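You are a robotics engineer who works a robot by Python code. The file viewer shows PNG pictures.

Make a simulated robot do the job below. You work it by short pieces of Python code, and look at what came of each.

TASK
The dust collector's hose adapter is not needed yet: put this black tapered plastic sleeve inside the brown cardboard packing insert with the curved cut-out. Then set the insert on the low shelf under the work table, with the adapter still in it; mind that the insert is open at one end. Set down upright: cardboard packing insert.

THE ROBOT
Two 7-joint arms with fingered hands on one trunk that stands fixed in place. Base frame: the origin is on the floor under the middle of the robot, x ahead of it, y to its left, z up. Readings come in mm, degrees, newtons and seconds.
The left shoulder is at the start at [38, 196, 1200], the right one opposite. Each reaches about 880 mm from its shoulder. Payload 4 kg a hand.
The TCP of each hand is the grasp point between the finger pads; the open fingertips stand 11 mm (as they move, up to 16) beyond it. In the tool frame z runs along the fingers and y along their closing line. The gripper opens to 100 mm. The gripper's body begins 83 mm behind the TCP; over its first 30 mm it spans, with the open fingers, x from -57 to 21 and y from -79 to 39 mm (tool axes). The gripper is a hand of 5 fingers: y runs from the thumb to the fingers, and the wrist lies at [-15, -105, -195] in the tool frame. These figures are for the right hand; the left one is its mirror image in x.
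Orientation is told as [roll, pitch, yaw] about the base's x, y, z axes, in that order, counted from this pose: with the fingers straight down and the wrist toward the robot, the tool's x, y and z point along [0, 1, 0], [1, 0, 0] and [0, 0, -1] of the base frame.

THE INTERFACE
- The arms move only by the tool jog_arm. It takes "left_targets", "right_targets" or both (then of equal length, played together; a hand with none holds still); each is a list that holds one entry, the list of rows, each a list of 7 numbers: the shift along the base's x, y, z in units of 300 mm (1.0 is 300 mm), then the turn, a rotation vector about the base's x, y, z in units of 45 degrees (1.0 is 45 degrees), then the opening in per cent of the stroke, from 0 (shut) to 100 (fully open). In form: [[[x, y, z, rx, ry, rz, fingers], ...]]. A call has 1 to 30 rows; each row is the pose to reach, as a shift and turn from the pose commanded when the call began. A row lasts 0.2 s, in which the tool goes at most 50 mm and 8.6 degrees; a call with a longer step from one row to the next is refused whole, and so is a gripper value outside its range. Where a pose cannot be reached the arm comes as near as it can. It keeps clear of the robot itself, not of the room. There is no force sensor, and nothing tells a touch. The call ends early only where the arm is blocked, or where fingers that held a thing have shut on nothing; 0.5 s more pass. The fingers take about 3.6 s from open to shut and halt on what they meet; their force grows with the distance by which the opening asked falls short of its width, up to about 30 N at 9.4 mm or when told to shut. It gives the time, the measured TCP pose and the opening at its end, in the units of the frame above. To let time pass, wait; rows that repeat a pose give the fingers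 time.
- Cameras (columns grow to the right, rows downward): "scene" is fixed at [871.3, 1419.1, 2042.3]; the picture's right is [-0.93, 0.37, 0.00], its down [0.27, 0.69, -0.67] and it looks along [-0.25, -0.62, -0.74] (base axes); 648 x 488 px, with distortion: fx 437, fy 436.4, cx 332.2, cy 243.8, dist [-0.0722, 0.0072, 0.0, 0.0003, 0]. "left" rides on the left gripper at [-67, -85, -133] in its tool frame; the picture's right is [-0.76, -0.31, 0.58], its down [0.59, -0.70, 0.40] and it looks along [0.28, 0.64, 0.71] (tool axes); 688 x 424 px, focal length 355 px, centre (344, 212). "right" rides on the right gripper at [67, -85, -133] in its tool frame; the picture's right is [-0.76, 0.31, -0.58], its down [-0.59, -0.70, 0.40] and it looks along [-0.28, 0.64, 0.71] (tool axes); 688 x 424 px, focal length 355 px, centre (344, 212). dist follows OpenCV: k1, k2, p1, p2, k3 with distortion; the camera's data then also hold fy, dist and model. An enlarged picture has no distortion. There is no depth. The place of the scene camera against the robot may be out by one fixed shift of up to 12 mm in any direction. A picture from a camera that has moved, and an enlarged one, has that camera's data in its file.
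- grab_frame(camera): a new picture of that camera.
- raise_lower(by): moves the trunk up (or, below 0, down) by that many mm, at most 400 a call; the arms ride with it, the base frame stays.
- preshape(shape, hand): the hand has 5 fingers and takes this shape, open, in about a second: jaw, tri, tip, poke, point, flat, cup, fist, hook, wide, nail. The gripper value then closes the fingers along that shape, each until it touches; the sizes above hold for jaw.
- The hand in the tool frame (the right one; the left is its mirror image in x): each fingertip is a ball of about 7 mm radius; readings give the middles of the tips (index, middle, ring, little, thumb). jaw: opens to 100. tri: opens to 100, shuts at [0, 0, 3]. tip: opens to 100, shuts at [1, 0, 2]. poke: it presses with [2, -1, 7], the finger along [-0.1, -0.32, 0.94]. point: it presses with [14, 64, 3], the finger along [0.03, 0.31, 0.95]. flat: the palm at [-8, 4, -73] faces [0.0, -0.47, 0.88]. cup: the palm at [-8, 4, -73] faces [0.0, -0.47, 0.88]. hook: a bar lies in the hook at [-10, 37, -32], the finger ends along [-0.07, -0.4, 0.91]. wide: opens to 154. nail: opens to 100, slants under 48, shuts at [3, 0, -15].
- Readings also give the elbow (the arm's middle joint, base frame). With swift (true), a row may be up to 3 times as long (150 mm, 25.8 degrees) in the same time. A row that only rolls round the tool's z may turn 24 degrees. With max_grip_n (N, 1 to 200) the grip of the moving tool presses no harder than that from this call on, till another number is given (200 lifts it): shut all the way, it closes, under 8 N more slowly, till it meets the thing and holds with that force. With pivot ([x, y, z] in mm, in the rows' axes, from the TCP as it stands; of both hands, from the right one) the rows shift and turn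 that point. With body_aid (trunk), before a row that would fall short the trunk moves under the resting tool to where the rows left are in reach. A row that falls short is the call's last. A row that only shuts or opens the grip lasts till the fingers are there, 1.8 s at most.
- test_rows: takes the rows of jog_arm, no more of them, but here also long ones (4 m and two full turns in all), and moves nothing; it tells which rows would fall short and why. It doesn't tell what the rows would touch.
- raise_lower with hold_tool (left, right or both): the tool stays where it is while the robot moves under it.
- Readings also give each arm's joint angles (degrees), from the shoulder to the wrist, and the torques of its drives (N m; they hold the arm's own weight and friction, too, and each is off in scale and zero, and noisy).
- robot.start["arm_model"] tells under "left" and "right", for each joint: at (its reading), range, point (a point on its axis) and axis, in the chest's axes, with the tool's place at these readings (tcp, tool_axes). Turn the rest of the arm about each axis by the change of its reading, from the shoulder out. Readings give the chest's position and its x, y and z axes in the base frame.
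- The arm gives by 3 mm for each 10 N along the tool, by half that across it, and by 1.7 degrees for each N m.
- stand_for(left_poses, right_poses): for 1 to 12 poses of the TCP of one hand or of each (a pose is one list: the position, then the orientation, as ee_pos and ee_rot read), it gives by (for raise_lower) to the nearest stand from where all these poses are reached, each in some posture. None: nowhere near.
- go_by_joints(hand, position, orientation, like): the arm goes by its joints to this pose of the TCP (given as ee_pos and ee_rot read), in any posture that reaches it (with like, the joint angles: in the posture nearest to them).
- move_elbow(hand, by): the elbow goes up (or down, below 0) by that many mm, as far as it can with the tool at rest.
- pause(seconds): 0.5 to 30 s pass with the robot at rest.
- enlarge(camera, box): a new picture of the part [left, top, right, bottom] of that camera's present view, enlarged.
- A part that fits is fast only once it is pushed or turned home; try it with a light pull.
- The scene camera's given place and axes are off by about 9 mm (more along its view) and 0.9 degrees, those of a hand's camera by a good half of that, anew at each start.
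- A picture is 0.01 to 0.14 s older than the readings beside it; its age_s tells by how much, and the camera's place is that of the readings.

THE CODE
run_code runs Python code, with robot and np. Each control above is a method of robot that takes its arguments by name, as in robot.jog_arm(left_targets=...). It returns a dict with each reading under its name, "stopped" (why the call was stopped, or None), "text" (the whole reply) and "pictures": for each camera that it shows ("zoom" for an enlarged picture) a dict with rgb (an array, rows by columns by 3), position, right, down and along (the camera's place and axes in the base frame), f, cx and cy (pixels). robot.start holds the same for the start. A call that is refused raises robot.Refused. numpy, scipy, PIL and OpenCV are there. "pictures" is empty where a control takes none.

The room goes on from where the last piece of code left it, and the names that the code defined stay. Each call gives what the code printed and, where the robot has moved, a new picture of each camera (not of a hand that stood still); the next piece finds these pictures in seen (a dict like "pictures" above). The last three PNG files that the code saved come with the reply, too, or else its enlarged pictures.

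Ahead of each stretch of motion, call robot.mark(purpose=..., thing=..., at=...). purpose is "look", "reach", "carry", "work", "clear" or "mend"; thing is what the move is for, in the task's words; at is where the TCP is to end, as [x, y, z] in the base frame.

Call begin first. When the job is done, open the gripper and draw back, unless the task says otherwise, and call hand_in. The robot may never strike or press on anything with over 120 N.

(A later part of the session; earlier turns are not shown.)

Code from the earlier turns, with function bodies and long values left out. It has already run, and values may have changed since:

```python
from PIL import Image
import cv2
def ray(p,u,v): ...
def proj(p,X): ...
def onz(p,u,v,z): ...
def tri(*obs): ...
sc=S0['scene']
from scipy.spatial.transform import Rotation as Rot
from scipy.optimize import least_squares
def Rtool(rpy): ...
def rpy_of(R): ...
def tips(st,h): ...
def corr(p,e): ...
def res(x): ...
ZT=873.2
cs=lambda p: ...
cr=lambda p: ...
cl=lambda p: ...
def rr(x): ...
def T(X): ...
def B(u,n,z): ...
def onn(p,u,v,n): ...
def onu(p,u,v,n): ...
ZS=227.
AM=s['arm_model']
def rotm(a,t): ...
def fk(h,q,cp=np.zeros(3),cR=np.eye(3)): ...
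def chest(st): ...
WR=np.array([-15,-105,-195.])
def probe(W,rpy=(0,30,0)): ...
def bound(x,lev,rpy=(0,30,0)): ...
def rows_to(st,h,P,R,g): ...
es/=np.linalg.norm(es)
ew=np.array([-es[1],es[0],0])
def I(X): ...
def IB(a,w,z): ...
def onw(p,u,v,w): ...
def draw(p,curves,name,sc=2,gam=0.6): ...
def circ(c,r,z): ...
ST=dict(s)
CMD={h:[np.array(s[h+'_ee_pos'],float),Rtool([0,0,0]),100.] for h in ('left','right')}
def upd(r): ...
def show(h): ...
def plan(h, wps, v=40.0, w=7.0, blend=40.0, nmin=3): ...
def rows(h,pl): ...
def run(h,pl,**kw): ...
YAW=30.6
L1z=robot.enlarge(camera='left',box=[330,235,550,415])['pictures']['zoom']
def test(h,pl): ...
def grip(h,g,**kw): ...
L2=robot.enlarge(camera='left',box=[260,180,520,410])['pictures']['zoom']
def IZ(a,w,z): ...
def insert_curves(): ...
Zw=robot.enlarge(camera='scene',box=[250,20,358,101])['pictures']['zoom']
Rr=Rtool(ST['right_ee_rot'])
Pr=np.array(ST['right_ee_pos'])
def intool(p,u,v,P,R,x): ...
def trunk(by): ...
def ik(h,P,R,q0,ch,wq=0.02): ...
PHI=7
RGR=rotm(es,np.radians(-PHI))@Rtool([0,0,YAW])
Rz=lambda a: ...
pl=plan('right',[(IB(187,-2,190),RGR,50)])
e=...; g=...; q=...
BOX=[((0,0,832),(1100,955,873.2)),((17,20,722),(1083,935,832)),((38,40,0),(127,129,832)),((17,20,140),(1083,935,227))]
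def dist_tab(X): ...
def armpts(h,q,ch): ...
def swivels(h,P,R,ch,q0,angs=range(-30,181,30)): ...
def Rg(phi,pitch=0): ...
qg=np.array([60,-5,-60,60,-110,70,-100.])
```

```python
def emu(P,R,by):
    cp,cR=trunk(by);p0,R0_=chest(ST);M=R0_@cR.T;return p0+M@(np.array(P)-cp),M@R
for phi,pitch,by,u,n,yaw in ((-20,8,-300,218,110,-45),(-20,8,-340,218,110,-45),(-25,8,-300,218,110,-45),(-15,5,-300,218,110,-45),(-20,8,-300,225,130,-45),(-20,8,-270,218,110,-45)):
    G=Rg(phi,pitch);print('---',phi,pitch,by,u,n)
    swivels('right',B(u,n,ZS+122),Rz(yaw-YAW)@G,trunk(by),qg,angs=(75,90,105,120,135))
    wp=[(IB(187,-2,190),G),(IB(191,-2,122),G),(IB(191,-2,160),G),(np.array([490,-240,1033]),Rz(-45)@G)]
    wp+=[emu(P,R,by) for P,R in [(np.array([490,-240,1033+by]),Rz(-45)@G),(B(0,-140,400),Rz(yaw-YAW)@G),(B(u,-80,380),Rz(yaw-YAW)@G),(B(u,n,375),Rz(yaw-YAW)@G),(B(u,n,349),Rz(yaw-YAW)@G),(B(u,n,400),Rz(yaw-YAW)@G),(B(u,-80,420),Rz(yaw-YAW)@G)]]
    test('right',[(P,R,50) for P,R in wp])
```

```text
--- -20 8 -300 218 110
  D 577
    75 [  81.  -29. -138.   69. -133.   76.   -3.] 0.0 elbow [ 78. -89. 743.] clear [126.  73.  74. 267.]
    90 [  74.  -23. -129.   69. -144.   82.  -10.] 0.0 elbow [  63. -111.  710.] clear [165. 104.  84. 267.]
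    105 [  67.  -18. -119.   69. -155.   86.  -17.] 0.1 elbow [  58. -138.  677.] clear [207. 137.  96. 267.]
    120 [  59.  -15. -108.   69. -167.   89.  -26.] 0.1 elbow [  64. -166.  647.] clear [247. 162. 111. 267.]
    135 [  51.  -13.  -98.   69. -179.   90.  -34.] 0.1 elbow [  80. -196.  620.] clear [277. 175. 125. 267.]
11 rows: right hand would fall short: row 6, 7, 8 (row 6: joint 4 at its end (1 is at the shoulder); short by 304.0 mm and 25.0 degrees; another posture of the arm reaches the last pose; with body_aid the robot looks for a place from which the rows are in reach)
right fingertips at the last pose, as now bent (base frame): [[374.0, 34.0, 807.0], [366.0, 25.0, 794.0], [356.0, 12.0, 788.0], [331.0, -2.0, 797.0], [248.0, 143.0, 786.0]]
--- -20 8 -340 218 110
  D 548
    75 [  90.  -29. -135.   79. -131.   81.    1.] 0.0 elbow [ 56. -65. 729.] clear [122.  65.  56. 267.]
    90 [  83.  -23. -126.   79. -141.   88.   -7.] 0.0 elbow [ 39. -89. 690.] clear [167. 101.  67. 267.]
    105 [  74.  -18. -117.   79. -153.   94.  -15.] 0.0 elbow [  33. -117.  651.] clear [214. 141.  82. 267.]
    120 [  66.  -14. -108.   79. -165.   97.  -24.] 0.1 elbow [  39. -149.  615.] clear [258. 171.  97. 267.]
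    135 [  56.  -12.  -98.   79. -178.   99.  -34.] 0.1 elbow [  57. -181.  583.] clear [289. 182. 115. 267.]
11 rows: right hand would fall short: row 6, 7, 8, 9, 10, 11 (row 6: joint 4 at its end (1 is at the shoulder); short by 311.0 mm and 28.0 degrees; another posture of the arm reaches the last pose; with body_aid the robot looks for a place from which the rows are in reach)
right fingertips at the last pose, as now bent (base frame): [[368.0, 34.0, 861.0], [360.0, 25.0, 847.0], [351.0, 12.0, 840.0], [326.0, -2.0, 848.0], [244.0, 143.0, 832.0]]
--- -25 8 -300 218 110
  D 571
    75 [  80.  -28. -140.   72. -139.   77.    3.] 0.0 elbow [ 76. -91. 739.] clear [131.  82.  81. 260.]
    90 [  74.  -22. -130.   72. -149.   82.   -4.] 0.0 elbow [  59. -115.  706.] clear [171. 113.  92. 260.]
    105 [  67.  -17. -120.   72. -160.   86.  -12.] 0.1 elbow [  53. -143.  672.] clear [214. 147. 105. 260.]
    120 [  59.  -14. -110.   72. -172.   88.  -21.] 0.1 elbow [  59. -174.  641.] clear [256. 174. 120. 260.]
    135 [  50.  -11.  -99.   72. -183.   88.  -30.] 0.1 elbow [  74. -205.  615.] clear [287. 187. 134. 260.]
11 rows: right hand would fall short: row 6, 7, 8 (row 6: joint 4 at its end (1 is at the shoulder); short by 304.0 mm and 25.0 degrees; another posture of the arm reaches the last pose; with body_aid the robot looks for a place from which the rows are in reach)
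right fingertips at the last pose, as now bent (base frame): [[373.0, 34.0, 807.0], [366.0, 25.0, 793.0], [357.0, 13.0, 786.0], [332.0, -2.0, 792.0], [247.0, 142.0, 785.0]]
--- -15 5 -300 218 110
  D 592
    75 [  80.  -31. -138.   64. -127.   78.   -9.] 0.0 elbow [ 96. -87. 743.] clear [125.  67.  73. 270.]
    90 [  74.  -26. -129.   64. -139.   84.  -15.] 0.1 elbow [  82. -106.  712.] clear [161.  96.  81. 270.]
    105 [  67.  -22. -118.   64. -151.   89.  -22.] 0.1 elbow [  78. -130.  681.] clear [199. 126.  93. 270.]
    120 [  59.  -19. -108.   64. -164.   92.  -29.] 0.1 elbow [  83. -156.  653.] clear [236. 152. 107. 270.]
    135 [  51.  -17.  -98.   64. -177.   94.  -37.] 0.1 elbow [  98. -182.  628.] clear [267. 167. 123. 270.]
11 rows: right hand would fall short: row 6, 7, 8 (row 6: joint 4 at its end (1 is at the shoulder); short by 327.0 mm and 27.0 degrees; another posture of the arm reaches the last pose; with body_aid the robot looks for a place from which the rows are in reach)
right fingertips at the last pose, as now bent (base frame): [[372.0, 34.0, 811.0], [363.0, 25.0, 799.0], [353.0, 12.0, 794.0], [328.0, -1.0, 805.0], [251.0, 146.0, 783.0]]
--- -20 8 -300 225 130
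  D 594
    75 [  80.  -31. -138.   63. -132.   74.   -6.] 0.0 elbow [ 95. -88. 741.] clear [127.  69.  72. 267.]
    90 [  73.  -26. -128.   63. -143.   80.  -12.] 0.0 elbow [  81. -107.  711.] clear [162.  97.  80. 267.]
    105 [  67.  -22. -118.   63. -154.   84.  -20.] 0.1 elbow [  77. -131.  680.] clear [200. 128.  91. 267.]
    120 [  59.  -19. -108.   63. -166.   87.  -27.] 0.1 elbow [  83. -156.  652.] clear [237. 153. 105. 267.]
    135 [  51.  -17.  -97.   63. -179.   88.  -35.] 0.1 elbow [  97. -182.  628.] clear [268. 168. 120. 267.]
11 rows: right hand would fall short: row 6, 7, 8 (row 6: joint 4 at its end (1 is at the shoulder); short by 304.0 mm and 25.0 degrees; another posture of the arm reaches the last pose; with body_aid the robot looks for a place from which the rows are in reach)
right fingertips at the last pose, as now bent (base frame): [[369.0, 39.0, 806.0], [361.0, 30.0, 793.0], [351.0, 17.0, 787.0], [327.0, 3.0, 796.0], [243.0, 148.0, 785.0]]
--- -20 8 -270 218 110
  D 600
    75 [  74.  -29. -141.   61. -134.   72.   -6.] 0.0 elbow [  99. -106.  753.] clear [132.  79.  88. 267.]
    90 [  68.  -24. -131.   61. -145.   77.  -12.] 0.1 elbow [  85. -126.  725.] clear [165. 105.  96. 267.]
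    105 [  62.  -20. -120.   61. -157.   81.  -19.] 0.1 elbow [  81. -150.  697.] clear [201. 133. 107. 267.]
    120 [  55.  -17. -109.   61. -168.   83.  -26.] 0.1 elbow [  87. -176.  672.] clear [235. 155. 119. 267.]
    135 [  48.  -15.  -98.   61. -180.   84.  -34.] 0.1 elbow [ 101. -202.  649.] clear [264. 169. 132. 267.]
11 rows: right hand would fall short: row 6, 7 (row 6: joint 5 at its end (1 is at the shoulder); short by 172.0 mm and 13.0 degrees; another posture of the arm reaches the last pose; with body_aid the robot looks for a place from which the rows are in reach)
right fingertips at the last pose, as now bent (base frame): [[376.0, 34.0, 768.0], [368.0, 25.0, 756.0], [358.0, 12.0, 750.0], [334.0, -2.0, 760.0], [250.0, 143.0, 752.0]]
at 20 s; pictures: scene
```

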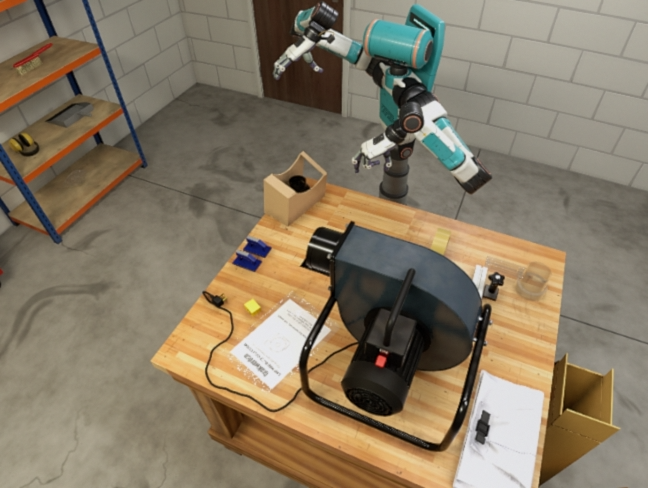

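```python
G=Rg(18,0);Ppre=IB(183,-2,185);ch=chest(ST)
q0=np.array(ST['right_joint angles'])
for like in ([95,-5,-85,60,65,-70,40],[105,-8,-100,60,80,-60,40],[85,-8,-65,60,45,-80,30]):
    q1,e=ik('right',Ppre,G,np.array(like,float),ch);print(q1.round(0),e,fk('right',q1,*ch)[2][3])
    for t in np.linspace(0,1,9):
        p,R,Pj,_=fk('right',q0+(q1-q0)*t,*ch)
        a=CMD['right'][0];d=(Ppre-a)/np.linalg.norm(Ppre-a)
        print('   ',p.round(0),round(np.linalg.norm(np.cross(p-a,d))),Pj[5].round(0))
print(fk('left',ST['left_joint angles'],*ch)[2],tips(ST,'left'))
qg=np.array([60,-20,-100,60,-100,40,-240.])
for by in (-280,-300,-320):
    swivels('right',B(370,112,ZS+122),Rz(135-YAW)@G,trunk(by),qg,angs=(75,90,105,120,150,180))
print('blower',[T(onz(cs(sc),u,v,ZT)).round(0) for u,v in [(305,394),(440,449),(487,312)]],[T(onn(cs(sc),353,222,n)).round(0) for n in (350,400,450,500)],[T(onn(cs(sc),312,232,n)).round(0) for n in (350,400,450,500)])
```

```text
[100. -11. -91.  60.  59. -74.  40.] 0.0013279617914052114 [ 367.244  -98.521 1237.039]
    [ 452.    1. 1306.] 1 [ 346.  -15. 1501.]
    [ 407.  123. 1288.] 115 [ 380.   13. 1479.]
    [ 370.  220. 1327.] 223 [ 409.   41. 1453.]
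    [ 387.  284. 1394.] 294 [ 435.   69. 1423.]
    [ 469.  313. 1432.] 323 [ 456.   96. 1390.]
    [ 576.  313. 1401.] 306 [ 472.  122. 1355.]
    [ 655.  288. 1302.] 241 [ 485.  146. 1319.]
    [ 667.  249. 1172.] 131 [ 492.  170. 1284.]
    [ 610.  206. 1058.] 0 [ 496.  192. 1248.]
[ 109.  -13. -105.   60.   74.  -65.   44.] 0.0019307094689967363 [ 357.292  -92.168 1281.871]
    [ 452.    1. 1306.] 1 [ 346.  -15. 1501.]
    [ 403.  119. 1280.] 113 [ 379.   18. 1476.]
    [ 362.  216. 1308.] 218 [ 407.   49. 1447.]
    [ 377.  287. 1361.] 287 [ 432.   79. 1415.]
    [ 453.  328. 1390.] 312 [ 452.  106. 1381.]
    [ 556.  335. 1358.] 291 [ 468.  131. 1346.]
    [ 634.  308. 1269.] 223 [ 481.  154. 1312.]
    [ 653.  260. 1156.] 119 [ 490.  174. 1279.]
    [ 610.  206. 1058.] 0 [ 496.  192. 1248.]
[ 88. -13. -71.  60.  39. -84.  31.] 0.001318230595320961 [ 365.454  -89.339 1178.208]
    [ 452.    1. 1306.] 1 [ 346.  -15. 1501.]
    [ 411.  130. 1297.] 120 [ 379.   10. 1482.]
    [ 375.  227. 1350.] 234 [ 409.   35. 1458.]
    [ 394.  279. 1431.] 308 [ 435.   61. 1429.]
    [ 479.  293. 1480.] 337 [ 458.   88. 1398.]
    [ 593.  280. 1451.] 323 [ 475.  114. 1363.]
    [ 676.  257. 1340.] 260 [ 487.  140. 1326.]
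    [ 683.  232. 1189.] 146 [ 494.  167. 1287.]
    [ 610.  206. 1058.] 0 [ 496.  192. 1248.]
[[  38.472  126.002 1201.735]
 [  38.461  197.002 1201.728]
 [  29.805  296.638 1177.029]
 [  31.877  535.811 1139.182]
 [ 108.39   529.143 1211.964]
 [ 249.688  455.029 1356.737]
 [ 280.811  444.113 1312.743]] [[ 384.679  381.854 1159.571]
 [ 390.818  399.215 1156.768]
 [ 335.989  433.265 1202.049]
 [ 339.624  442.43  1210.7  ]
 [ 298.446  422.792 1158.286]]
  D 615
    75 [  76.  -28. -138.   54.  -56.   14. -261.] 0.0 elbow [  91. -102.  746.] clear [133.  70.  62. 270.]
    90 [  70.  -24. -127.   54.  -78.   21. -252.] 0.0 elbow [  81. -120.  721.] clear [163.  94.  67. 270.]
    105 [  64.  -21. -115.   54.  -93.   28. -251.] 0.0 elbow [  80. -140.  696.] clear [194. 120.  75. 270.]
    120 [  57.  -18. -104.   54. -104.   35. -253.] 0.0 elbow [  87. -162.  672.] clear [224. 141.  84. 270.]
    150 [  44.  -18.  -81.   54. -124.   48. -261.] 0.0 elbow [ 122. -201.  637.] clear [266. 165. 106. 270.]
    180 [  31.  -22.  -59.   54. -143.   58. -274.] 0.0 elbow [ 179. -228.  624.] clear [276. 172. 125. 270.]
  D 600
    75 [  80.  -28. -136.   61.  -70.   13. -246.] 0.0 elbow [ 74. -91. 740.] clear [129.  67.  52. 270.]
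    90 [  74.  -23. -125.   61.  -88.   21. -241.] 0.0 elbow [  63. -111.  711.] clear [164.  95.  58. 270.]
    105 [  68.  -19. -115.   61.  -99.   29. -242.] 0.0 elbow [  62. -133.  682.] clear [200. 124.  68. 270.]
    120 [  60.  -17. -104.   61. -109.   37. -245.] 0.0 elbow [  69. -157.  655.] clear [234. 148.  78. 270.]
    150 [  45.  -16.  -82.   61. -127.   50. -256.] 0.0 elbow [ 109. -201.  613.] clear [277. 172. 102. 270.]
    180 [  31.  -21.  -60.   61. -145.   61. -270.] 0.0 elbow [ 173. -233.  598.] clear [285. 178. 124. 270.]
  D 585
    75 [  85.  -27. -134.   67.  -84.   13. -230.] 0.0 elbow [ 59. -79. 734.] clear [126.  64.  43. 270.]
    90 [  79.  -22. -124.   67.  -96.   22. -230.] 0.0 elbow [  47. -100.  701.] clear [165.  95.  50. 270.]
    105 [  71.  -18. -114.   67. -105.   30. -234.] 0.0 elbow [  45. -124.  668.] clear [206. 128.  60. 270.]
    120 [  63.  -16. -103.   67. -114.   38. -239.] 0.0 elbow [  53. -150.  637.] clear [243. 154.  72. 270.]
    150 [  47.  -15.  -82.   67. -130.   53. -251.] 0.0 elbow [  97. -199.  591.] clear [286. 178.  99. 270.]
    180 [  31.  -20.  -61.   67. -147.   64. -266.] 0.0 elbow [ 167. -235.  574.] clear [292. 182. 123. 270.]
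blower [array([463., 856., 873.]), array([848., 851., 873.]), array([878., 379., 873.])] [array([ 396.,  350., 1061.]), array([ 414.,  400., 1114.]), array([ 433.,  450., 1167.]), array([ 451.,  500., 1220.])] [array([246., 350., 952.]), array([ 272.,  400., 1011.]), array([ 299.,  450., 1069.]), array([ 325.,  500., 1128.])]
at 20 s; pictures: none, as the robot has not moved
```

```python
def t_short(wp):
    t=robot.test_rows(right_targets=[rows('right',[(P,R,50) for P,R in wp])])['text'];return t.split('\n')[0][:150]
def boxpose(C,zb,yaw,G):
    # C: place of the insert's middle (s=100), zb: height of its bottom
    P=np.array([C[0],C[1],zb+122])+Rz(yaw-YAW)@(es*91-ew*2);return P,Rz(yaw-YAW)@G
for phi,pitch in ((-20,8),(-15,5)):
  G=Rg(phi,pitch)
  for by in (-280,-310):
    for name,mid in {
     'late':[((-90,-190),600,30),((-20,-150),300,30),((150,-130),270,15),((300,-60),255,-25)],
     'mid':[((-90,-190),600,10),((-20,-150),300,0),((150,-110),270,-20),((300,-50),255,-35)],
     'far':[((-150,-120),600,10),((-120,-90),300,0),((130,-90),270,-20),((300,-40),255,-35)],
     'diag':[((-90,-190),600,20),((60,-140),480,10),((200,-110),360,-10),((300,-40),270,-30)],
     }.items():
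        wp=[(IB(187,-2,190),G),(IB(191,-2,122),G),(IB(191,-2,160),G),boxpose(B(*mid[0][0],0),910,mid[0][2],G)]
        low=mid+[((310,112),250,-45),((310,112),ZS,-45)]
        wp+=[emu(*boxpose(B(*c,0),z,y,G),by) for c,z,y in low]
        print(phi,by,name,t_short(wp))
G=Rg(18,0)
for by in (-300,):
    for name,mid in {'b1':[((-90,-190),600,30),((-20,-150),300,60),((150,-130),270,100),((280,-60),255,135)],'b2':[((-90,-190),600,30),((-20,-150),300,30),((150,-130),270,60),((280,-60),255,135)]}.items():
        wp=[(IB(187,-2,190),G),(IB(191,-2,122),G),(IB(191,-2,160),G),boxpose(B(*mid[0][0],0),910,mid[0][2],G)]
        low=mid+[((290,112),250,135),((290,112),ZS,135)]
        wp+=[emu(*boxpose(B(*c,0),z,y,G),by) for c,z,y in low]
        print(name,t_short(wp))
```

```text
-20 -280 late right hand would fall short: row 7, 8, 9, 10 (row 7: joint 5 at its end (1 is at the shoulder); short by 18.0 mm and 2.0 degrees; another posture of t
-20 -280 mid right hand would fall short: row 7, 8, 9, 10 (row 7: joint 5 at its end (1 is at the shoulder); short by 115.0 mm and 15.0 degrees; another posture of
-20 -280 far right hand would fall short: row 7, 8, 9, 10 (row 7: joint 5 at its end (1 is at the shoulder); short by 124.0 mm and 10.0 degrees; another posture of
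-20 -280 diag right hand would fall short: row 7, 8 (row 7: joint 5 at its end (1 is at the shoulder); short by 73.0 mm and 9.0 degrees; another posture of the arm 
-20 -310 late right hand would fall short: row 7, 8, 9, 10 (row 7: joint 5 at its end (1 is at the shoulder); short by 24.0 mm and 2.0 degrees; another posture of t
-20 -310 mid right hand would fall short: row 7, 8, 9, 10 (row 7: joint 5 at its end (1 is at the shoulder); short by 114.0 mm and 15.0 degrees; another posture of
-20 -310 far right hand would fall short: row 7, 8, 9, 10 (row 7: joint 5 at its end (1 is at the shoulder); short by 117.0 mm and 10.0 degrees; another posture of
-20 -310 diag every row is in reach
-15 -280 late right hand would fall short: row 7, 8, 9, 10 (row 7: joint 5 at its end (1 is at the shoulder); short by 55.0 mm and 6.0 degrees; another posture of t
-15 -280 mid right hand would fall short: row 7, 8, 9, 10 (row 7: joint 5 at its end (1 is at the shoulder); short by 144.0 mm and 19.0 degrees; another posture of
-15 -280 far right hand would fall short: row 7, 8, 9 (row 7: joint 5 at its end (1 is at the shoulder); short by 152.0 mm and 13.0 degrees; another posture of the
-15 -280 diag every row is in reach
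-15 -310 late right hand would fall short: row 7, 8, 9, 10 (row 7: joint 5 at its end (1 is at the shoulder); short by 56.0 mm and 6.0 degrees; another posture of t
-15 -310 mid right hand would fall short: row 7, 8, 9, 10 (row 7: joint 5 at its end (1 is at the shoulder); short by 144.0 mm and 18.0 degrees; another posture of
-15 -310 far right hand would fall short: row 7, 8 (row 7: joint 5 at its end (1 is at the shoulder); short by 145.0 mm and 12.0 degrees; another posture of the ar
-15 -310 diag right hand would fall short: row 7 (row 7: joint 4 at its end (1 is at the shoulder); short by 159.0 mm and 19.0 degrees; another posture of the arm r
b1 right hand would fall short: row 6, 7, 8, 9, 10 (row 6: joint 4 at its end (1 is at the shoulder); short by 313.0 mm and 29.0 degrees; another posture
b2 right hand would fall short: row 6, 7, 8, 9, 10 (row 6: joint 3, 5 at its end (1 is at the shoulder); short by 91.0 mm and 1.0 degrees; another postur
at 20 s; pictures: scene
```

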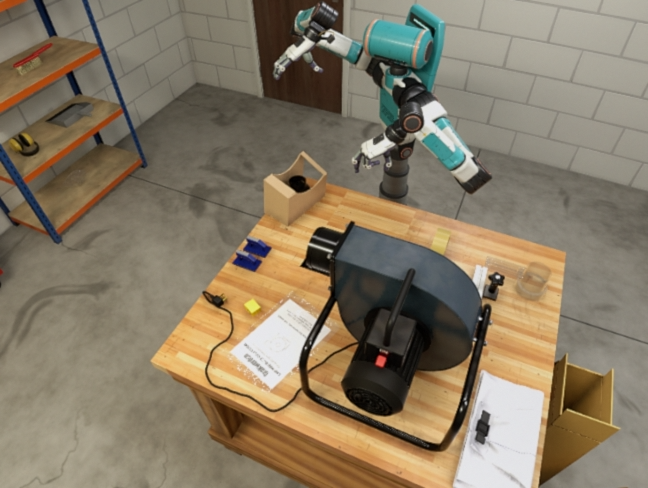

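```python
G=Rz(4)@Rg(26,0);PG=IB(190,-14,126)
print('wrist',I(PG+G@WR),rpy_of(G))
def boxpose(C,zb,yaw,G=G):
    return np.array([C[0],C[1],zb+126])+Rz(yaw-YAW)@(es*90-ew*14),Rz(yaw-YAW)@G
swivels('right',*boxpose(B(295,108,0),ZS,135),trunk(-295),qg,angs=(90,105,120,150,180))
Phi_=IB(187,-14,280)
q1,e=ik('right',Phi_,G,np.array([90,-8,-65,60,45,-90,30.]),chest(ST));print(q1,e,fk('right',q1,*chest(ST))[2])
robot.mark(purpose='reach',thing='cardboard packing insert',at=PG.round().tolist())
upd(robot.preshape(shape='tri',hand='right'))
try:
    r=upd(robot.go_by_joints(hand='right',position=Phi_.tolist(),orientation=rpy_of(G).tolist(),like=q1.tolist()))
    CMD['right']=[Phi_,G,100.];print(r['text'])
except robot.Refused as ex: print('refused',ex)
```

```text
wrist [ 80.231  50.51  307.836] [-26.     -0.003  34.601]
  D 602
    90 [  73.  -24. -127.   60.  -91.   15. -245.] 0.0 elbow [  73. -113.  711.] clear [166.  99.  69. 268.]
    105 [  66.  -20. -116.   60. -101.   23. -248.] 0.0 elbow [  70. -136.  683.] clear [201. 128.  78. 268.]
    120 [  59.  -17. -105.   60. -110.   31. -252.] 0.0 elbow [  77. -160.  656.] clear [235. 151.  89. 268.]
    150 [  44.  -16.  -83.   60. -126.   44. -264.] 0.0 elbow [ 115. -205.  616.] clear [279. 176. 114. 268.]
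    180 [  30.  -21.  -61.   60. -143.   55. -278.] 0.0 elbow [ 177. -238.  602.] clear [288. 181. 135. 268.]
[ 97.728 -15.783 -68.688  54.518  42.257 -87.443  20.393] 0.003921430382190966 [[  38.497 -124.398 1201.76 ]
 [  38.464 -195.398 1201.676]
 [ 137.206 -167.403 1209.352]
 [ 359.24   -74.734 1237.396]
 [ 421.189    6.255 1265.814]
 [ 491.944  197.478 1335.167]
 [ 530.035  200.364 1295.636]]
time_s: 27.6
left_ee_pos: [343.3, 403.8, 1160.8]
left_ee_rot: [0.3, 0.1, -19.8]
left_width: 75.5
left_shape: tri
left_fingertips: [[-9.0, 46.9, 1.5], [9.4, 46.8, 4.4], [23.1, -16.4, -40.7], [33.0, -16.1, -49.3], [0.3, -48.1, 3.0]]
left_joint angles: [-15.4, 75.4, 61.2, 123.2, 97.0, -95.7, 5.8]
left_joint torques: [5.43, 13.8, 6.14, 0.49, 0.03, 0.78, 0.01]
left_elbow: [31.7, 532.8, 1136.6]
right_ee_pos: [620.2, 197.8, 1153.7]
right_ee_rot: [-26.0, -0.2, 34.7]
right_width: 99.7
right_shape: tri
right_fingertips: [[8.1, 55.0, 0.3], [-9.0, 56.6, 3.6], [-23.4, -15.9, -41.1], [-34.3, -14.6, -48.8], [0.7, -58.4, 2.5]]
right_joint angles: [102.6, -14.4, -77.1, 54.5, 51.5, -83.5, 23.8]
right_joint torques: [21.1, 1.21, 4.25, 0.25, -0.64, 0.39, -0.07]
right_elbow: [358.0, -83.1, 1260.6]
trunk travel left (down, up): [-398.0, 348.0]
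chest position: [19.0, 1.0, 1202.3]
chest axes: [[0.9983, 0.0001, -0.0589], [-0.0001, 1.0, -0.0002], [0.0589, 0.0002, 0.9983]]
at 28 s; pictures: scene, right
```

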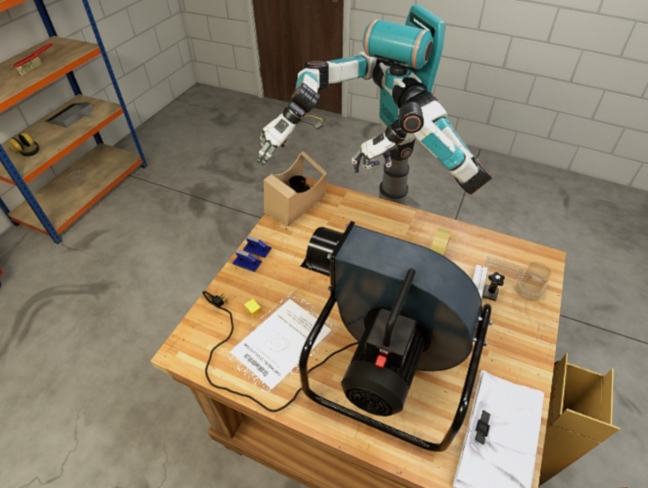

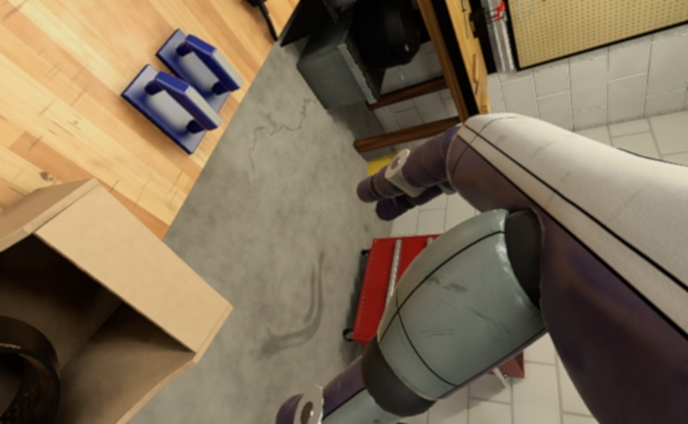

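```python
R1=seen['right']
draw(cr(R1),insert_curves(),'a.png',gam=0.8)
d=cv2.absdiff(cv2.GaussianBlur(seen['scene']['rgb'],(3,3),0),cv2.GaussianBlur(sc['rgb'],(3,3),0));Image.fromarray(np.clip(d.astype(int)*3,0,255).astype(np.uint8)).save('b.png')
for by in (-270,-295,-320):
    for name,mid in {'b1':[((-80,-190),600,45),((0,-150),300,70),((150,-130),270,110),((280,-60),255,135)],
                     'b2':[((-80,-190),600,45),((60,-140),450,80),((200,-110),320,115),((290,-40),260,135)],
                     'b3':[((-60,-140),600,100),((60,-120),450,120),((200,-100),320,135),((290,-40),260,135)]}.items():
        wp=[(PG,G),(PG+[0,0,35],G),boxpose(B(*mid[0][0],0),910,mid[0][2])]
        low=mid+[((295,108),250,135),((295,108),ZS,135),((295,108),ZS+50,135),((280,-60),ZS+70,135)]
        wp+=[emu(*boxpose(B(*c,0),z,y),by) for c,z,y in low]
        print(by,name,t_short(wp))
```

```text
-270 b1 right hand would fall short: row 4, 5 (row 4: joint 4 at its end (1 is at the shoulder); short by 11.0 mm and 2.0 degrees; another posture of the arm 
-270 b2 right hand would fall short: row 4, 5, 6, 7 (row 4: joint 4 at its end (1 is at the shoulder); short by 11.0 mm and 2.0 degrees; another posture of th
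-270 b3 every row is in reach
-295 b1 right hand would fall short: row 4, 5 (row 4: joint 4 at its end (1 is at the shoulder); short by 29.0 mm and 4.0 degrees; another posture of the arm 
-295 b2 right hand would fall short: row 4, 5, 6, 7, 8 (row 4: joint 4 at its end (1 is at the shoulder); short by 29.0 mm and 4.0 degrees; another posture of
-295 b3 right hand would fall short: row 5 (row 5: joint 4 at its end (1 is at the shoulder); short by 174.0 mm and 17.0 degrees; another posture of the arm r
-320 b1 right hand would fall short: row 4, 5 (row 4: joint 4 at its end (1 is at the shoulder); short by 55.0 mm and 7.0 degrees; another posture of the arm 
-320 b2 right hand would fall short: row 4, 5, 6, 7, 8 (row 4: joint 4 at its end (1 is at the shoulder); short by 55.0 mm and 7.0 degrees; another posture of
-320 b3 right hand would fall short: row 4, 5, 6, 7 (row 4: joint 4 at its end (1 is at the shoulder); short by 4.0 mm and 1.0 degrees; another posture of the
at 28 s; pictures: scene, a.png, b.png
```

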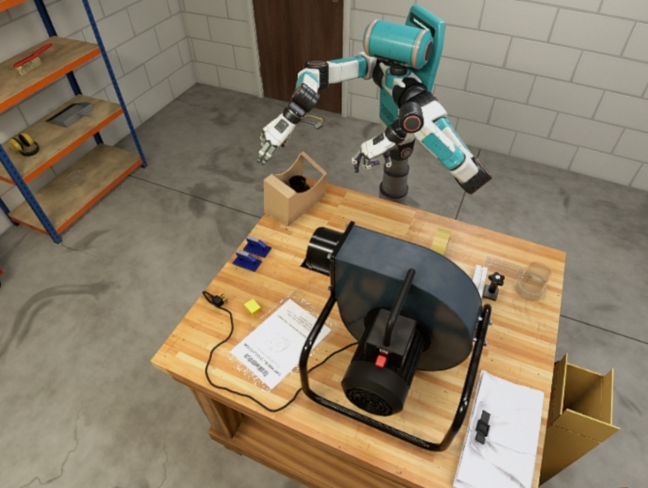

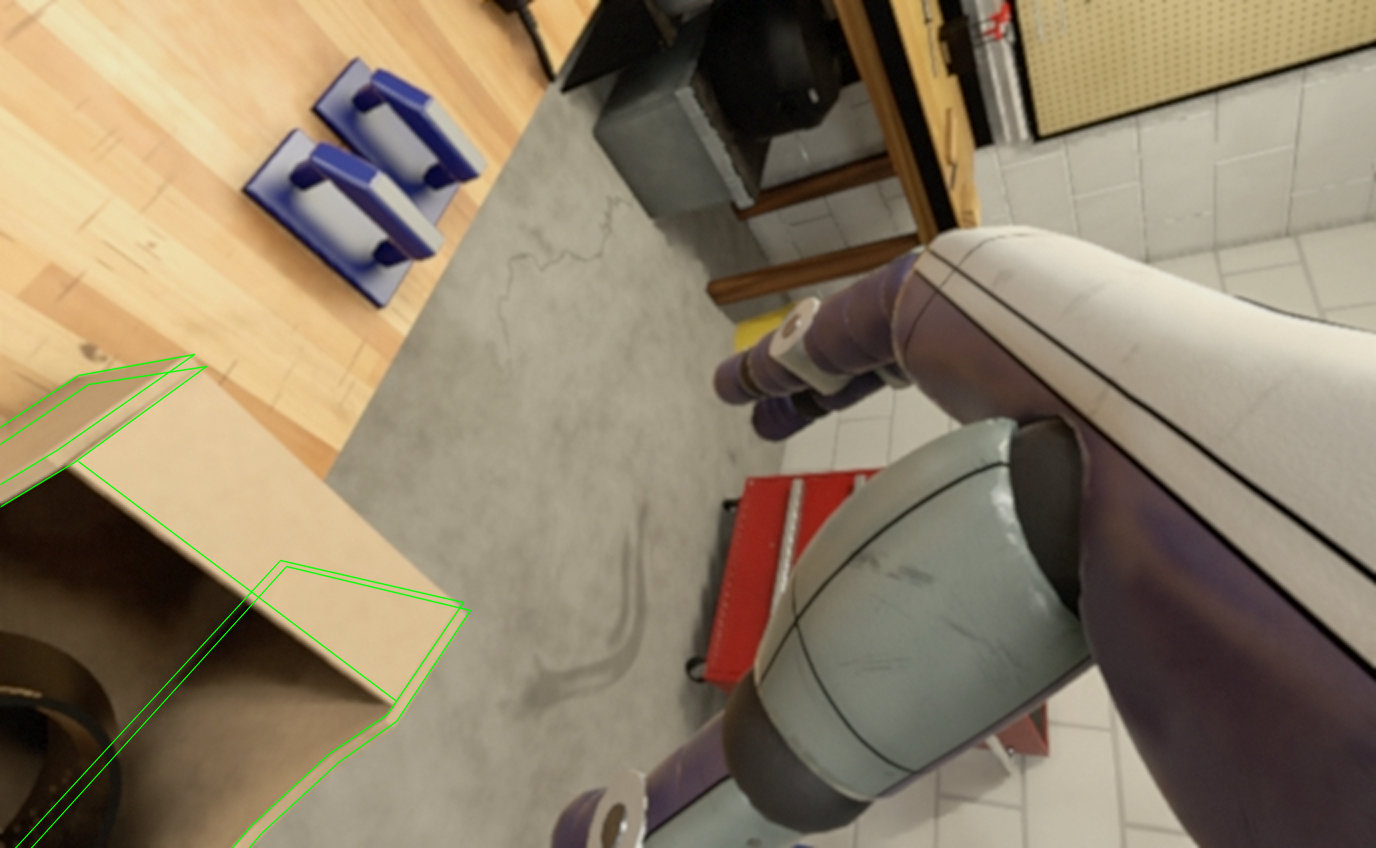

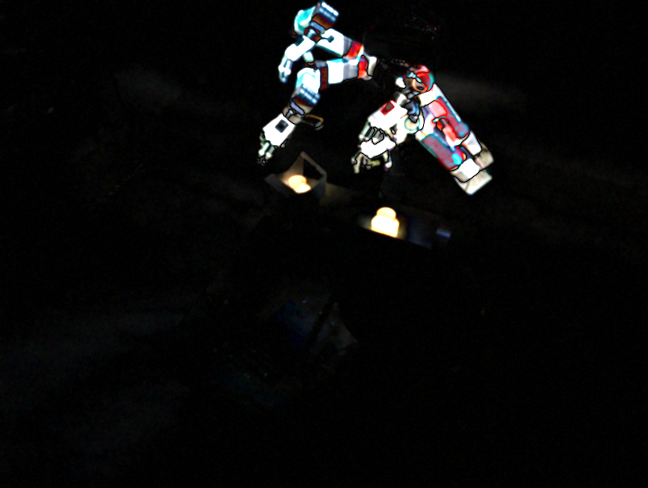

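```python
for by in (-280,-300):
    for y1,y2,y3,y4 in ((45,90,120,135),(60,120,135,135),(40,60,100,135),(45,100,135,135)):
      for c2 in ((-70,-140),(0,-150),(80,-140)):
        wp=[(PG,G),(PG+[0,0,35],G),boxpose(B(-180,30,0),910,y1),boxpose(B(-150,-100,0),760,(y1+y2)/2),boxpose(B(*c2,0),575,y2)]
        wp+=[emu(*boxpose(B(*c2,0),575+b,y2),b) for b in (-100,-200,by)]
        low=[((180,-110),265,y3),((285,-50),255,y4),((295,108),250,135),((295,108),ZS,135),((295,108),ZS+50,135),((280,-60),ZS+70,135)]
        wp+=[emu(*boxpose(B(*c,0),z,y),by) for c,z,y in low]
        print(by,(y1,y2,y3,y4),c2,t_short(wp))
```

```text
-280 (45, 90, 120, 135) (-70, -140) every row is in reach
-280 (45, 90, 120, 135) (0, -150) every row is in reach
-280 (45, 90, 120, 135) (80, -140) every row is in reach
-280 (60, 120, 135, 135) (-70, -140) every row is in reach
-280 (60, 120, 135, 135) (0, -150) every row is in reach
-280 (60, 120, 135, 135) (80, -140) every row is in reach
-280 (40, 60, 100, 135) (-70, -140) every row is in reach
-280 (40, 60, 100, 135) (0, -150) every row is in reach
-280 (40, 60, 100, 135) (80, -140) every row is in reach
-280 (45, 100, 135, 135) (-70, -140) every row is in reach
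-280 (45, 100, 135, 135) (0, -150) every row is in reach
-280 (45, 100, 135, 135) (80, -140) every row is in reach
-300 (45, 90, 120, 135) (-70, -140) every row is in reach
-300 (45, 90, 120, 135) (0, -150) every row is in reach
-300 (45, 90, 120, 135) (80, -140) every row is in reach
-300 (60, 120, 135, 135) (-70, -140) every row is in reach
-300 (60, 120, 135, 135) (0, -150) every row is in reach
-300 (60, 120, 135, 135) (80, -140) every row is in reach
-300 (40, 60, 100, 135) (-70, -140) every row is in reach
-300 (40, 60, 100, 135) (0, -150) every row is in reach
-300 (40, 60, 100, 135) (80, -140) every row is in reach
-300 (45, 100, 135, 135) (-70, -140) every row is in reach
-300 (45, 100, 135, 135) (0, -150) every row is in reach
-300 (45, 100, 135, 135) (80, -140) every row is in reach
at 28 s; pictures: scene
```

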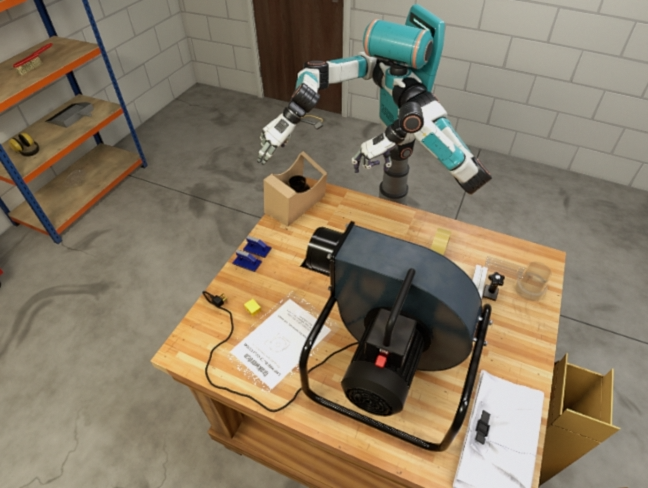

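```python
PG=IB(188,-14,126)
pl=plan('right',[(IB(187,-14,175),G,72),(PG,G,72)],v=25,blend=10)
if test('right',pl):
    r=run('right',pl)
    Zs=robot.enlarge(camera='scene',box=[235,135,343,216])['pictures']['zoom']
    Lz=robot.enlarge(camera='left',box=[340,0,560,136])['pictures']['zoom']
    print(I(tips(ST,'right')))
```

```text
9 rows: every row is in reach
right fingertips at the last pose, as now bent (base frame): [[661.0, 235.0, 996.0], [673.0, 223.0, 1000.0], [609.0, 186.0, 1047.0], [613.0, 182.0, 1058.0], [573.0, 164.0, 997.0]]
t 29.8 stopped None
  right_ee_pos [619.1, 198.8, 1000.1]
  right_ee_rot [-26.0, -0.2, 34.7]
  right_width 69.0
  right_fingertips [[8.5, 41.8, 2.9], [-9.0, 43.4, 3.9], [-23.8, -17.1, -41.1], [-33.9, -16.1, -48.8], [-0.4, -43.9, 2.7]]
  right_joint angles [90.8, -12.1, -90.9, 60.1, 45.7, -73.5, 35.8]
  right_joint torques [20.12, -1.88, 5.37, 0.78, -0.78, 0.11, 0.06]
  right_elbow [367.3, -94.0, 1190.4]
  chest [17.4, 1.4, 1207.3] [0.0566, 0.0003, 0.9984] cmd [620.204 198.293 999.297] [-26.     -0.003  34.601]
[[228.568  -3.664 120.616]
 [231.294 -19.677 127.394]
 [170.327 -17.6   174.116]
 [171.692 -23.219 185.468]
 [143.638 -17.675 124.398]]
at 30 s; pictures: scene, right, 798_zoom.png, 799_zoom.png
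```

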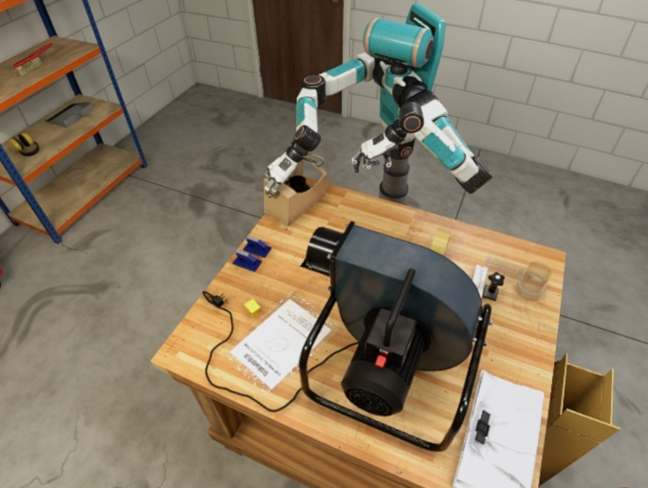

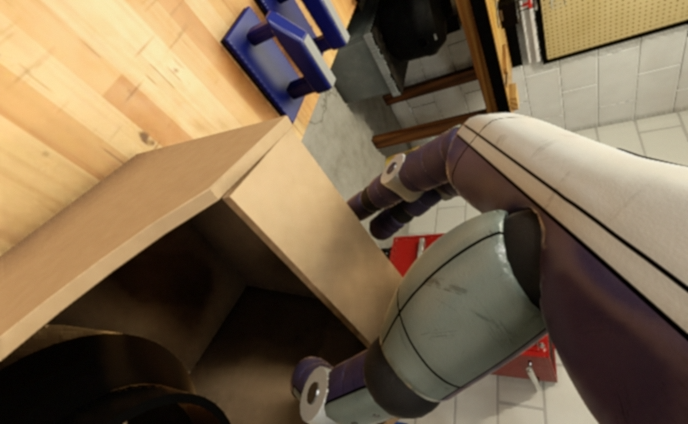

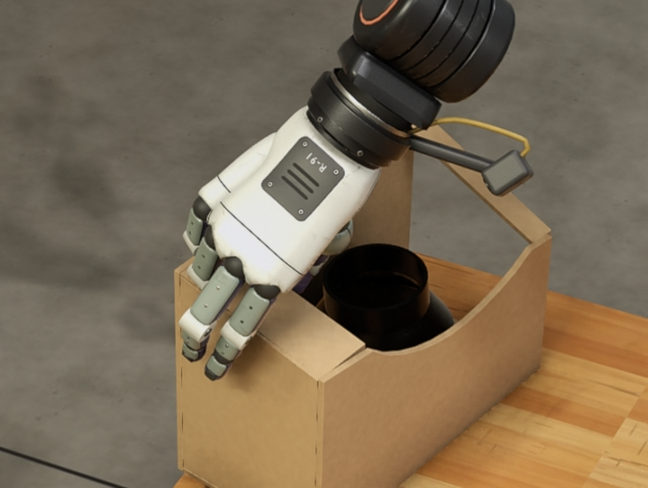

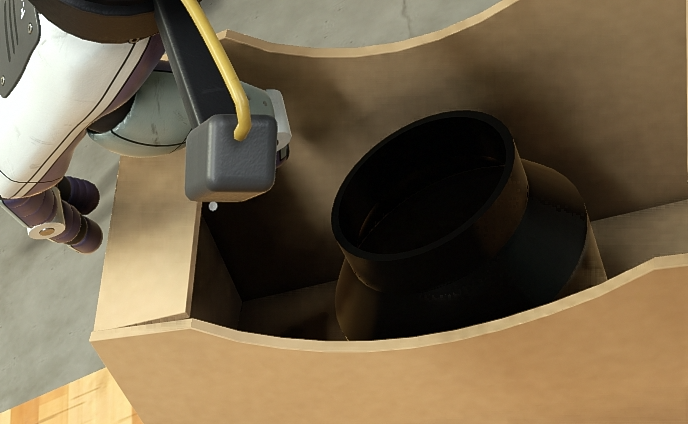

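```python
r=grip('right',0,max_grip_n=14)
Zs=robot.enlarge(camera='scene',box=[235,145,343,226])['pictures']['zoom']
Lz=robot.enlarge(camera='left',box=[320,0,610,180])['pictures']['zoom']
print(I(tips(ST,'right')))
draw(cs(Zs),insert_curves(),'a.png',gam=0.8);draw(cl(Lz),insert_curves(),'b.png',gam=0.8)
```

```text
t 32.5 stopped None
  right_ee_pos [619.3, 198.5, 999.9]
  right_ee_rot [-26.1, -0.5, 34.7]
  right_width 32.1
  right_fingertips [[7.5, 27.8, 4.0], [-9.0, 23.2, 4.1], [-23.1, -18.3, -46.2], [-31.6, -17.4, -55.3], [2.6, -15.8, 0.4]]
  right_joint angles [90.7, -11.9, -91.0, 60.5, 45.4, -73.4, 36.1]
  right_joint torques [20.61, -1.35, 4.9, 0.73, -0.75, 0.16, -0.05]
  right_elbow [366.3, -95.1, 1191.0]
  chest [17.4, 1.4, 1207.3] [0.0566, 0.0003, 0.9984] cmd [620.204 198.293 999.297] [-26.     -0.003  34.601]
[[214.76   -6.41  119.954]
 [211.17  -21.566 127.083]
 [168.654 -15.119 178.092]
 [169.708 -18.682 190.011]
 [171.427 -12.335 124.962]]
at 33 s; pictures: scene, right, a.png, b.png
```

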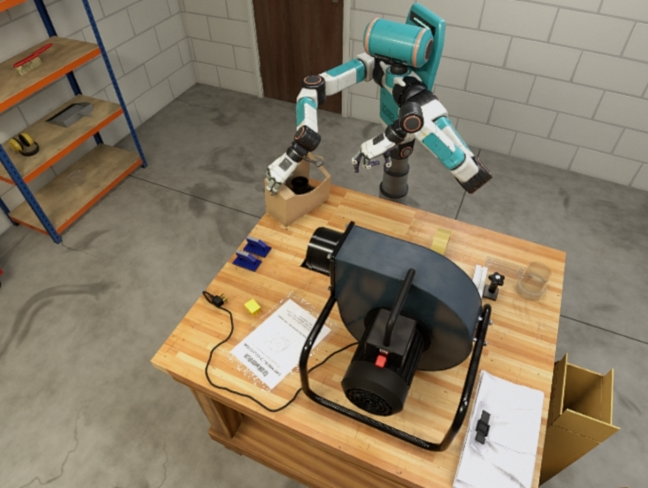

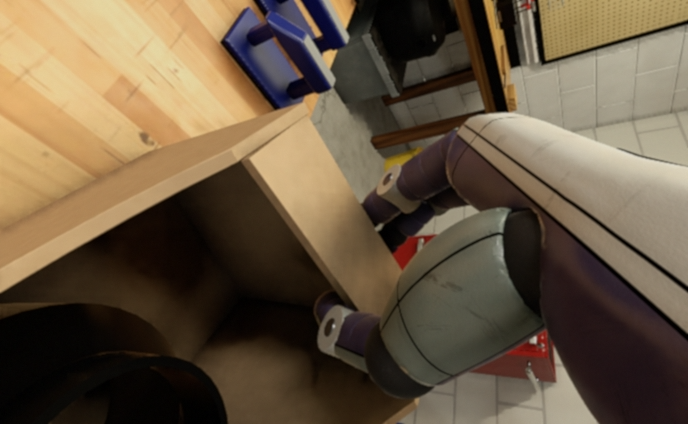

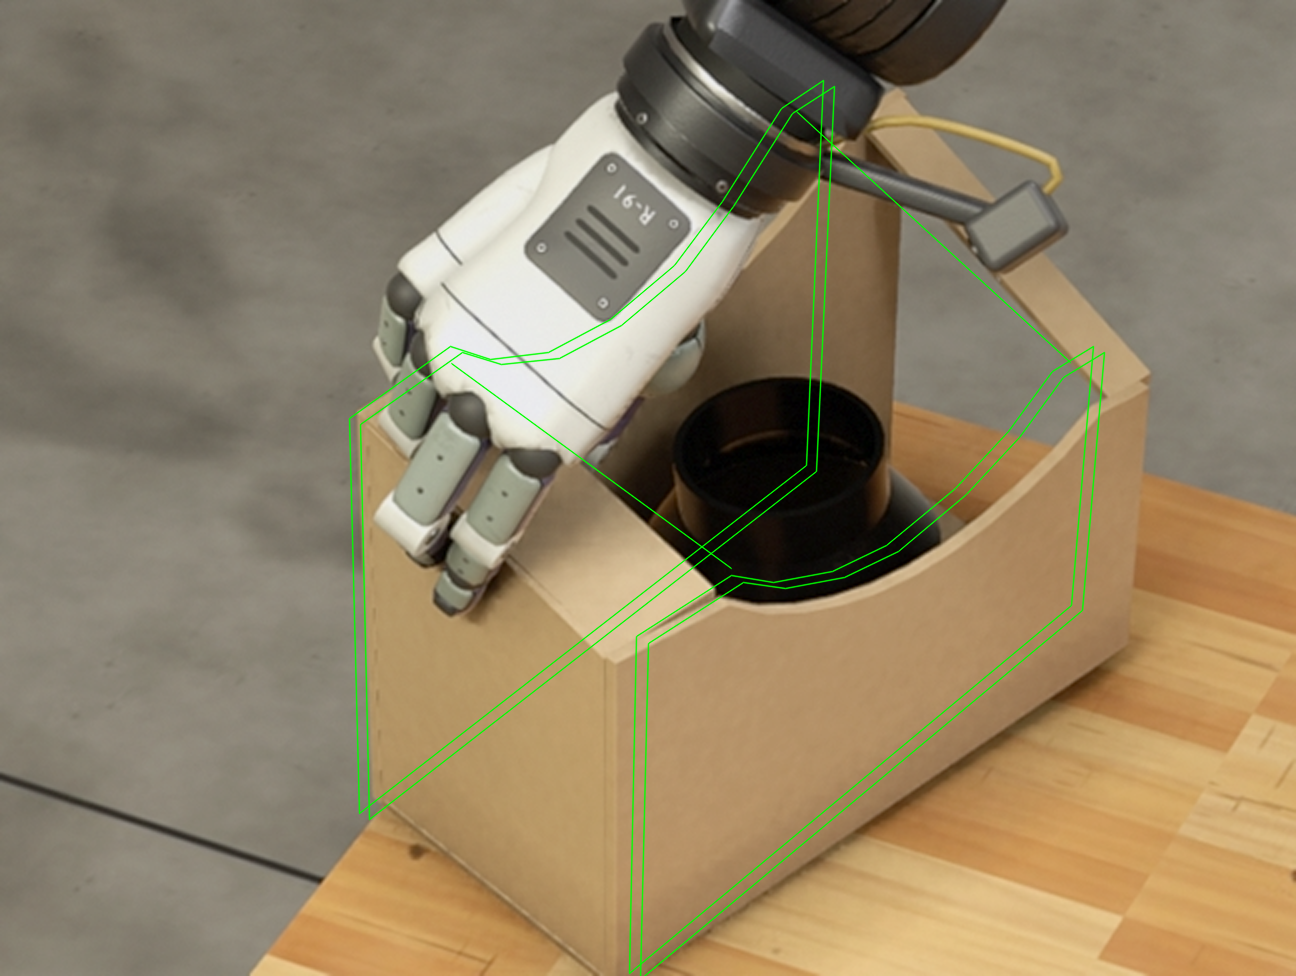

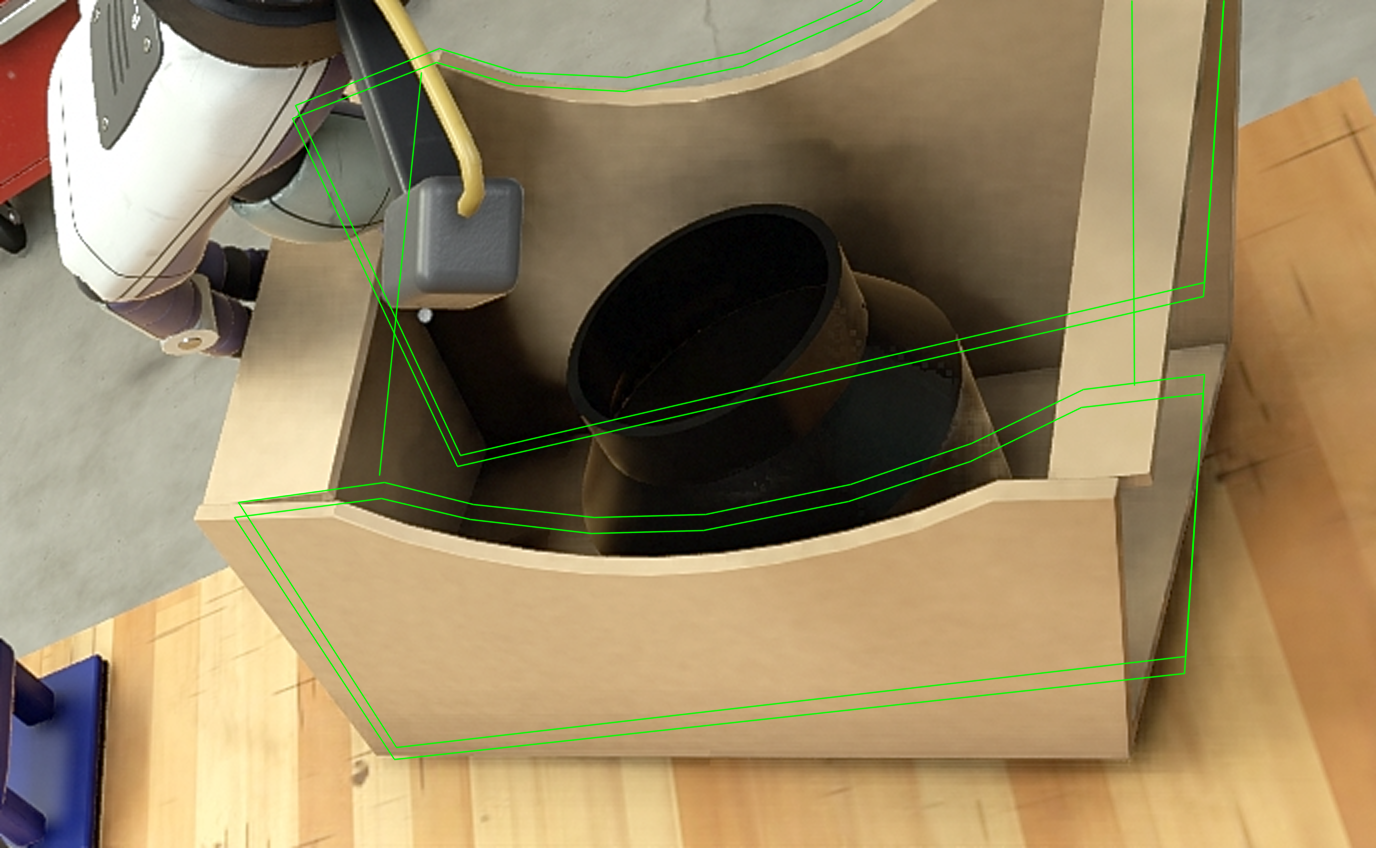

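```python
R2=seen['right']
robot.mark(purpose='carry',thing='cardboard packing insert',at=boxpose(B(295,108,0),ZS,135)[0].round().tolist())
pl=plan('right',[(PG+[0,0,32],G,0)],v=9)
r=run('right',pl)
Zs=robot.enlarge(camera='scene',box=[235,135,355,228])['pictures']['zoom']
Lz=robot.enlarge(camera='left',box=[320,0,610,180])['pictures']['zoom']
R3=robot.grab_frame(camera='right')['pictures']['right']
draw(cs(Zs),[],'a.png',gam=0.9);draw(cl(Lz),[],'b.png',gam=0.9)
```

```text
t 34.0 stopped None
  right_ee_pos [619.6, 198.0, 1030.7]
  right_ee_rot [-26.3, 0.0, 34.7]
  right_width 18.0
  right_fingertips [[8.1, 19.2, 2.9], [-10.2, 7.9, 2.1], [-23.1, -18.9, -54.9], [-31.7, -17.3, -63.1], [0.1, -6.4, 0.1]]
  right_joint angles [93.2, -12.3, -88.5, 59.8, 47.5, -75.6, 33.5]
  right_joint torques [21.24, -1.71, 5.06, -0.22, -0.7, 0.24, -0.1]
  right_elbow [364.9, -92.0, 1207.0]
  chest [17.4, 1.4, 1207.3] [0.0566, 0.0003, 0.9984] cmd [ 620.204  198.293 1031.297] [-26.     -0.003  34.601]
at 34 s; pictures: scene, right, a.png, b.png
```

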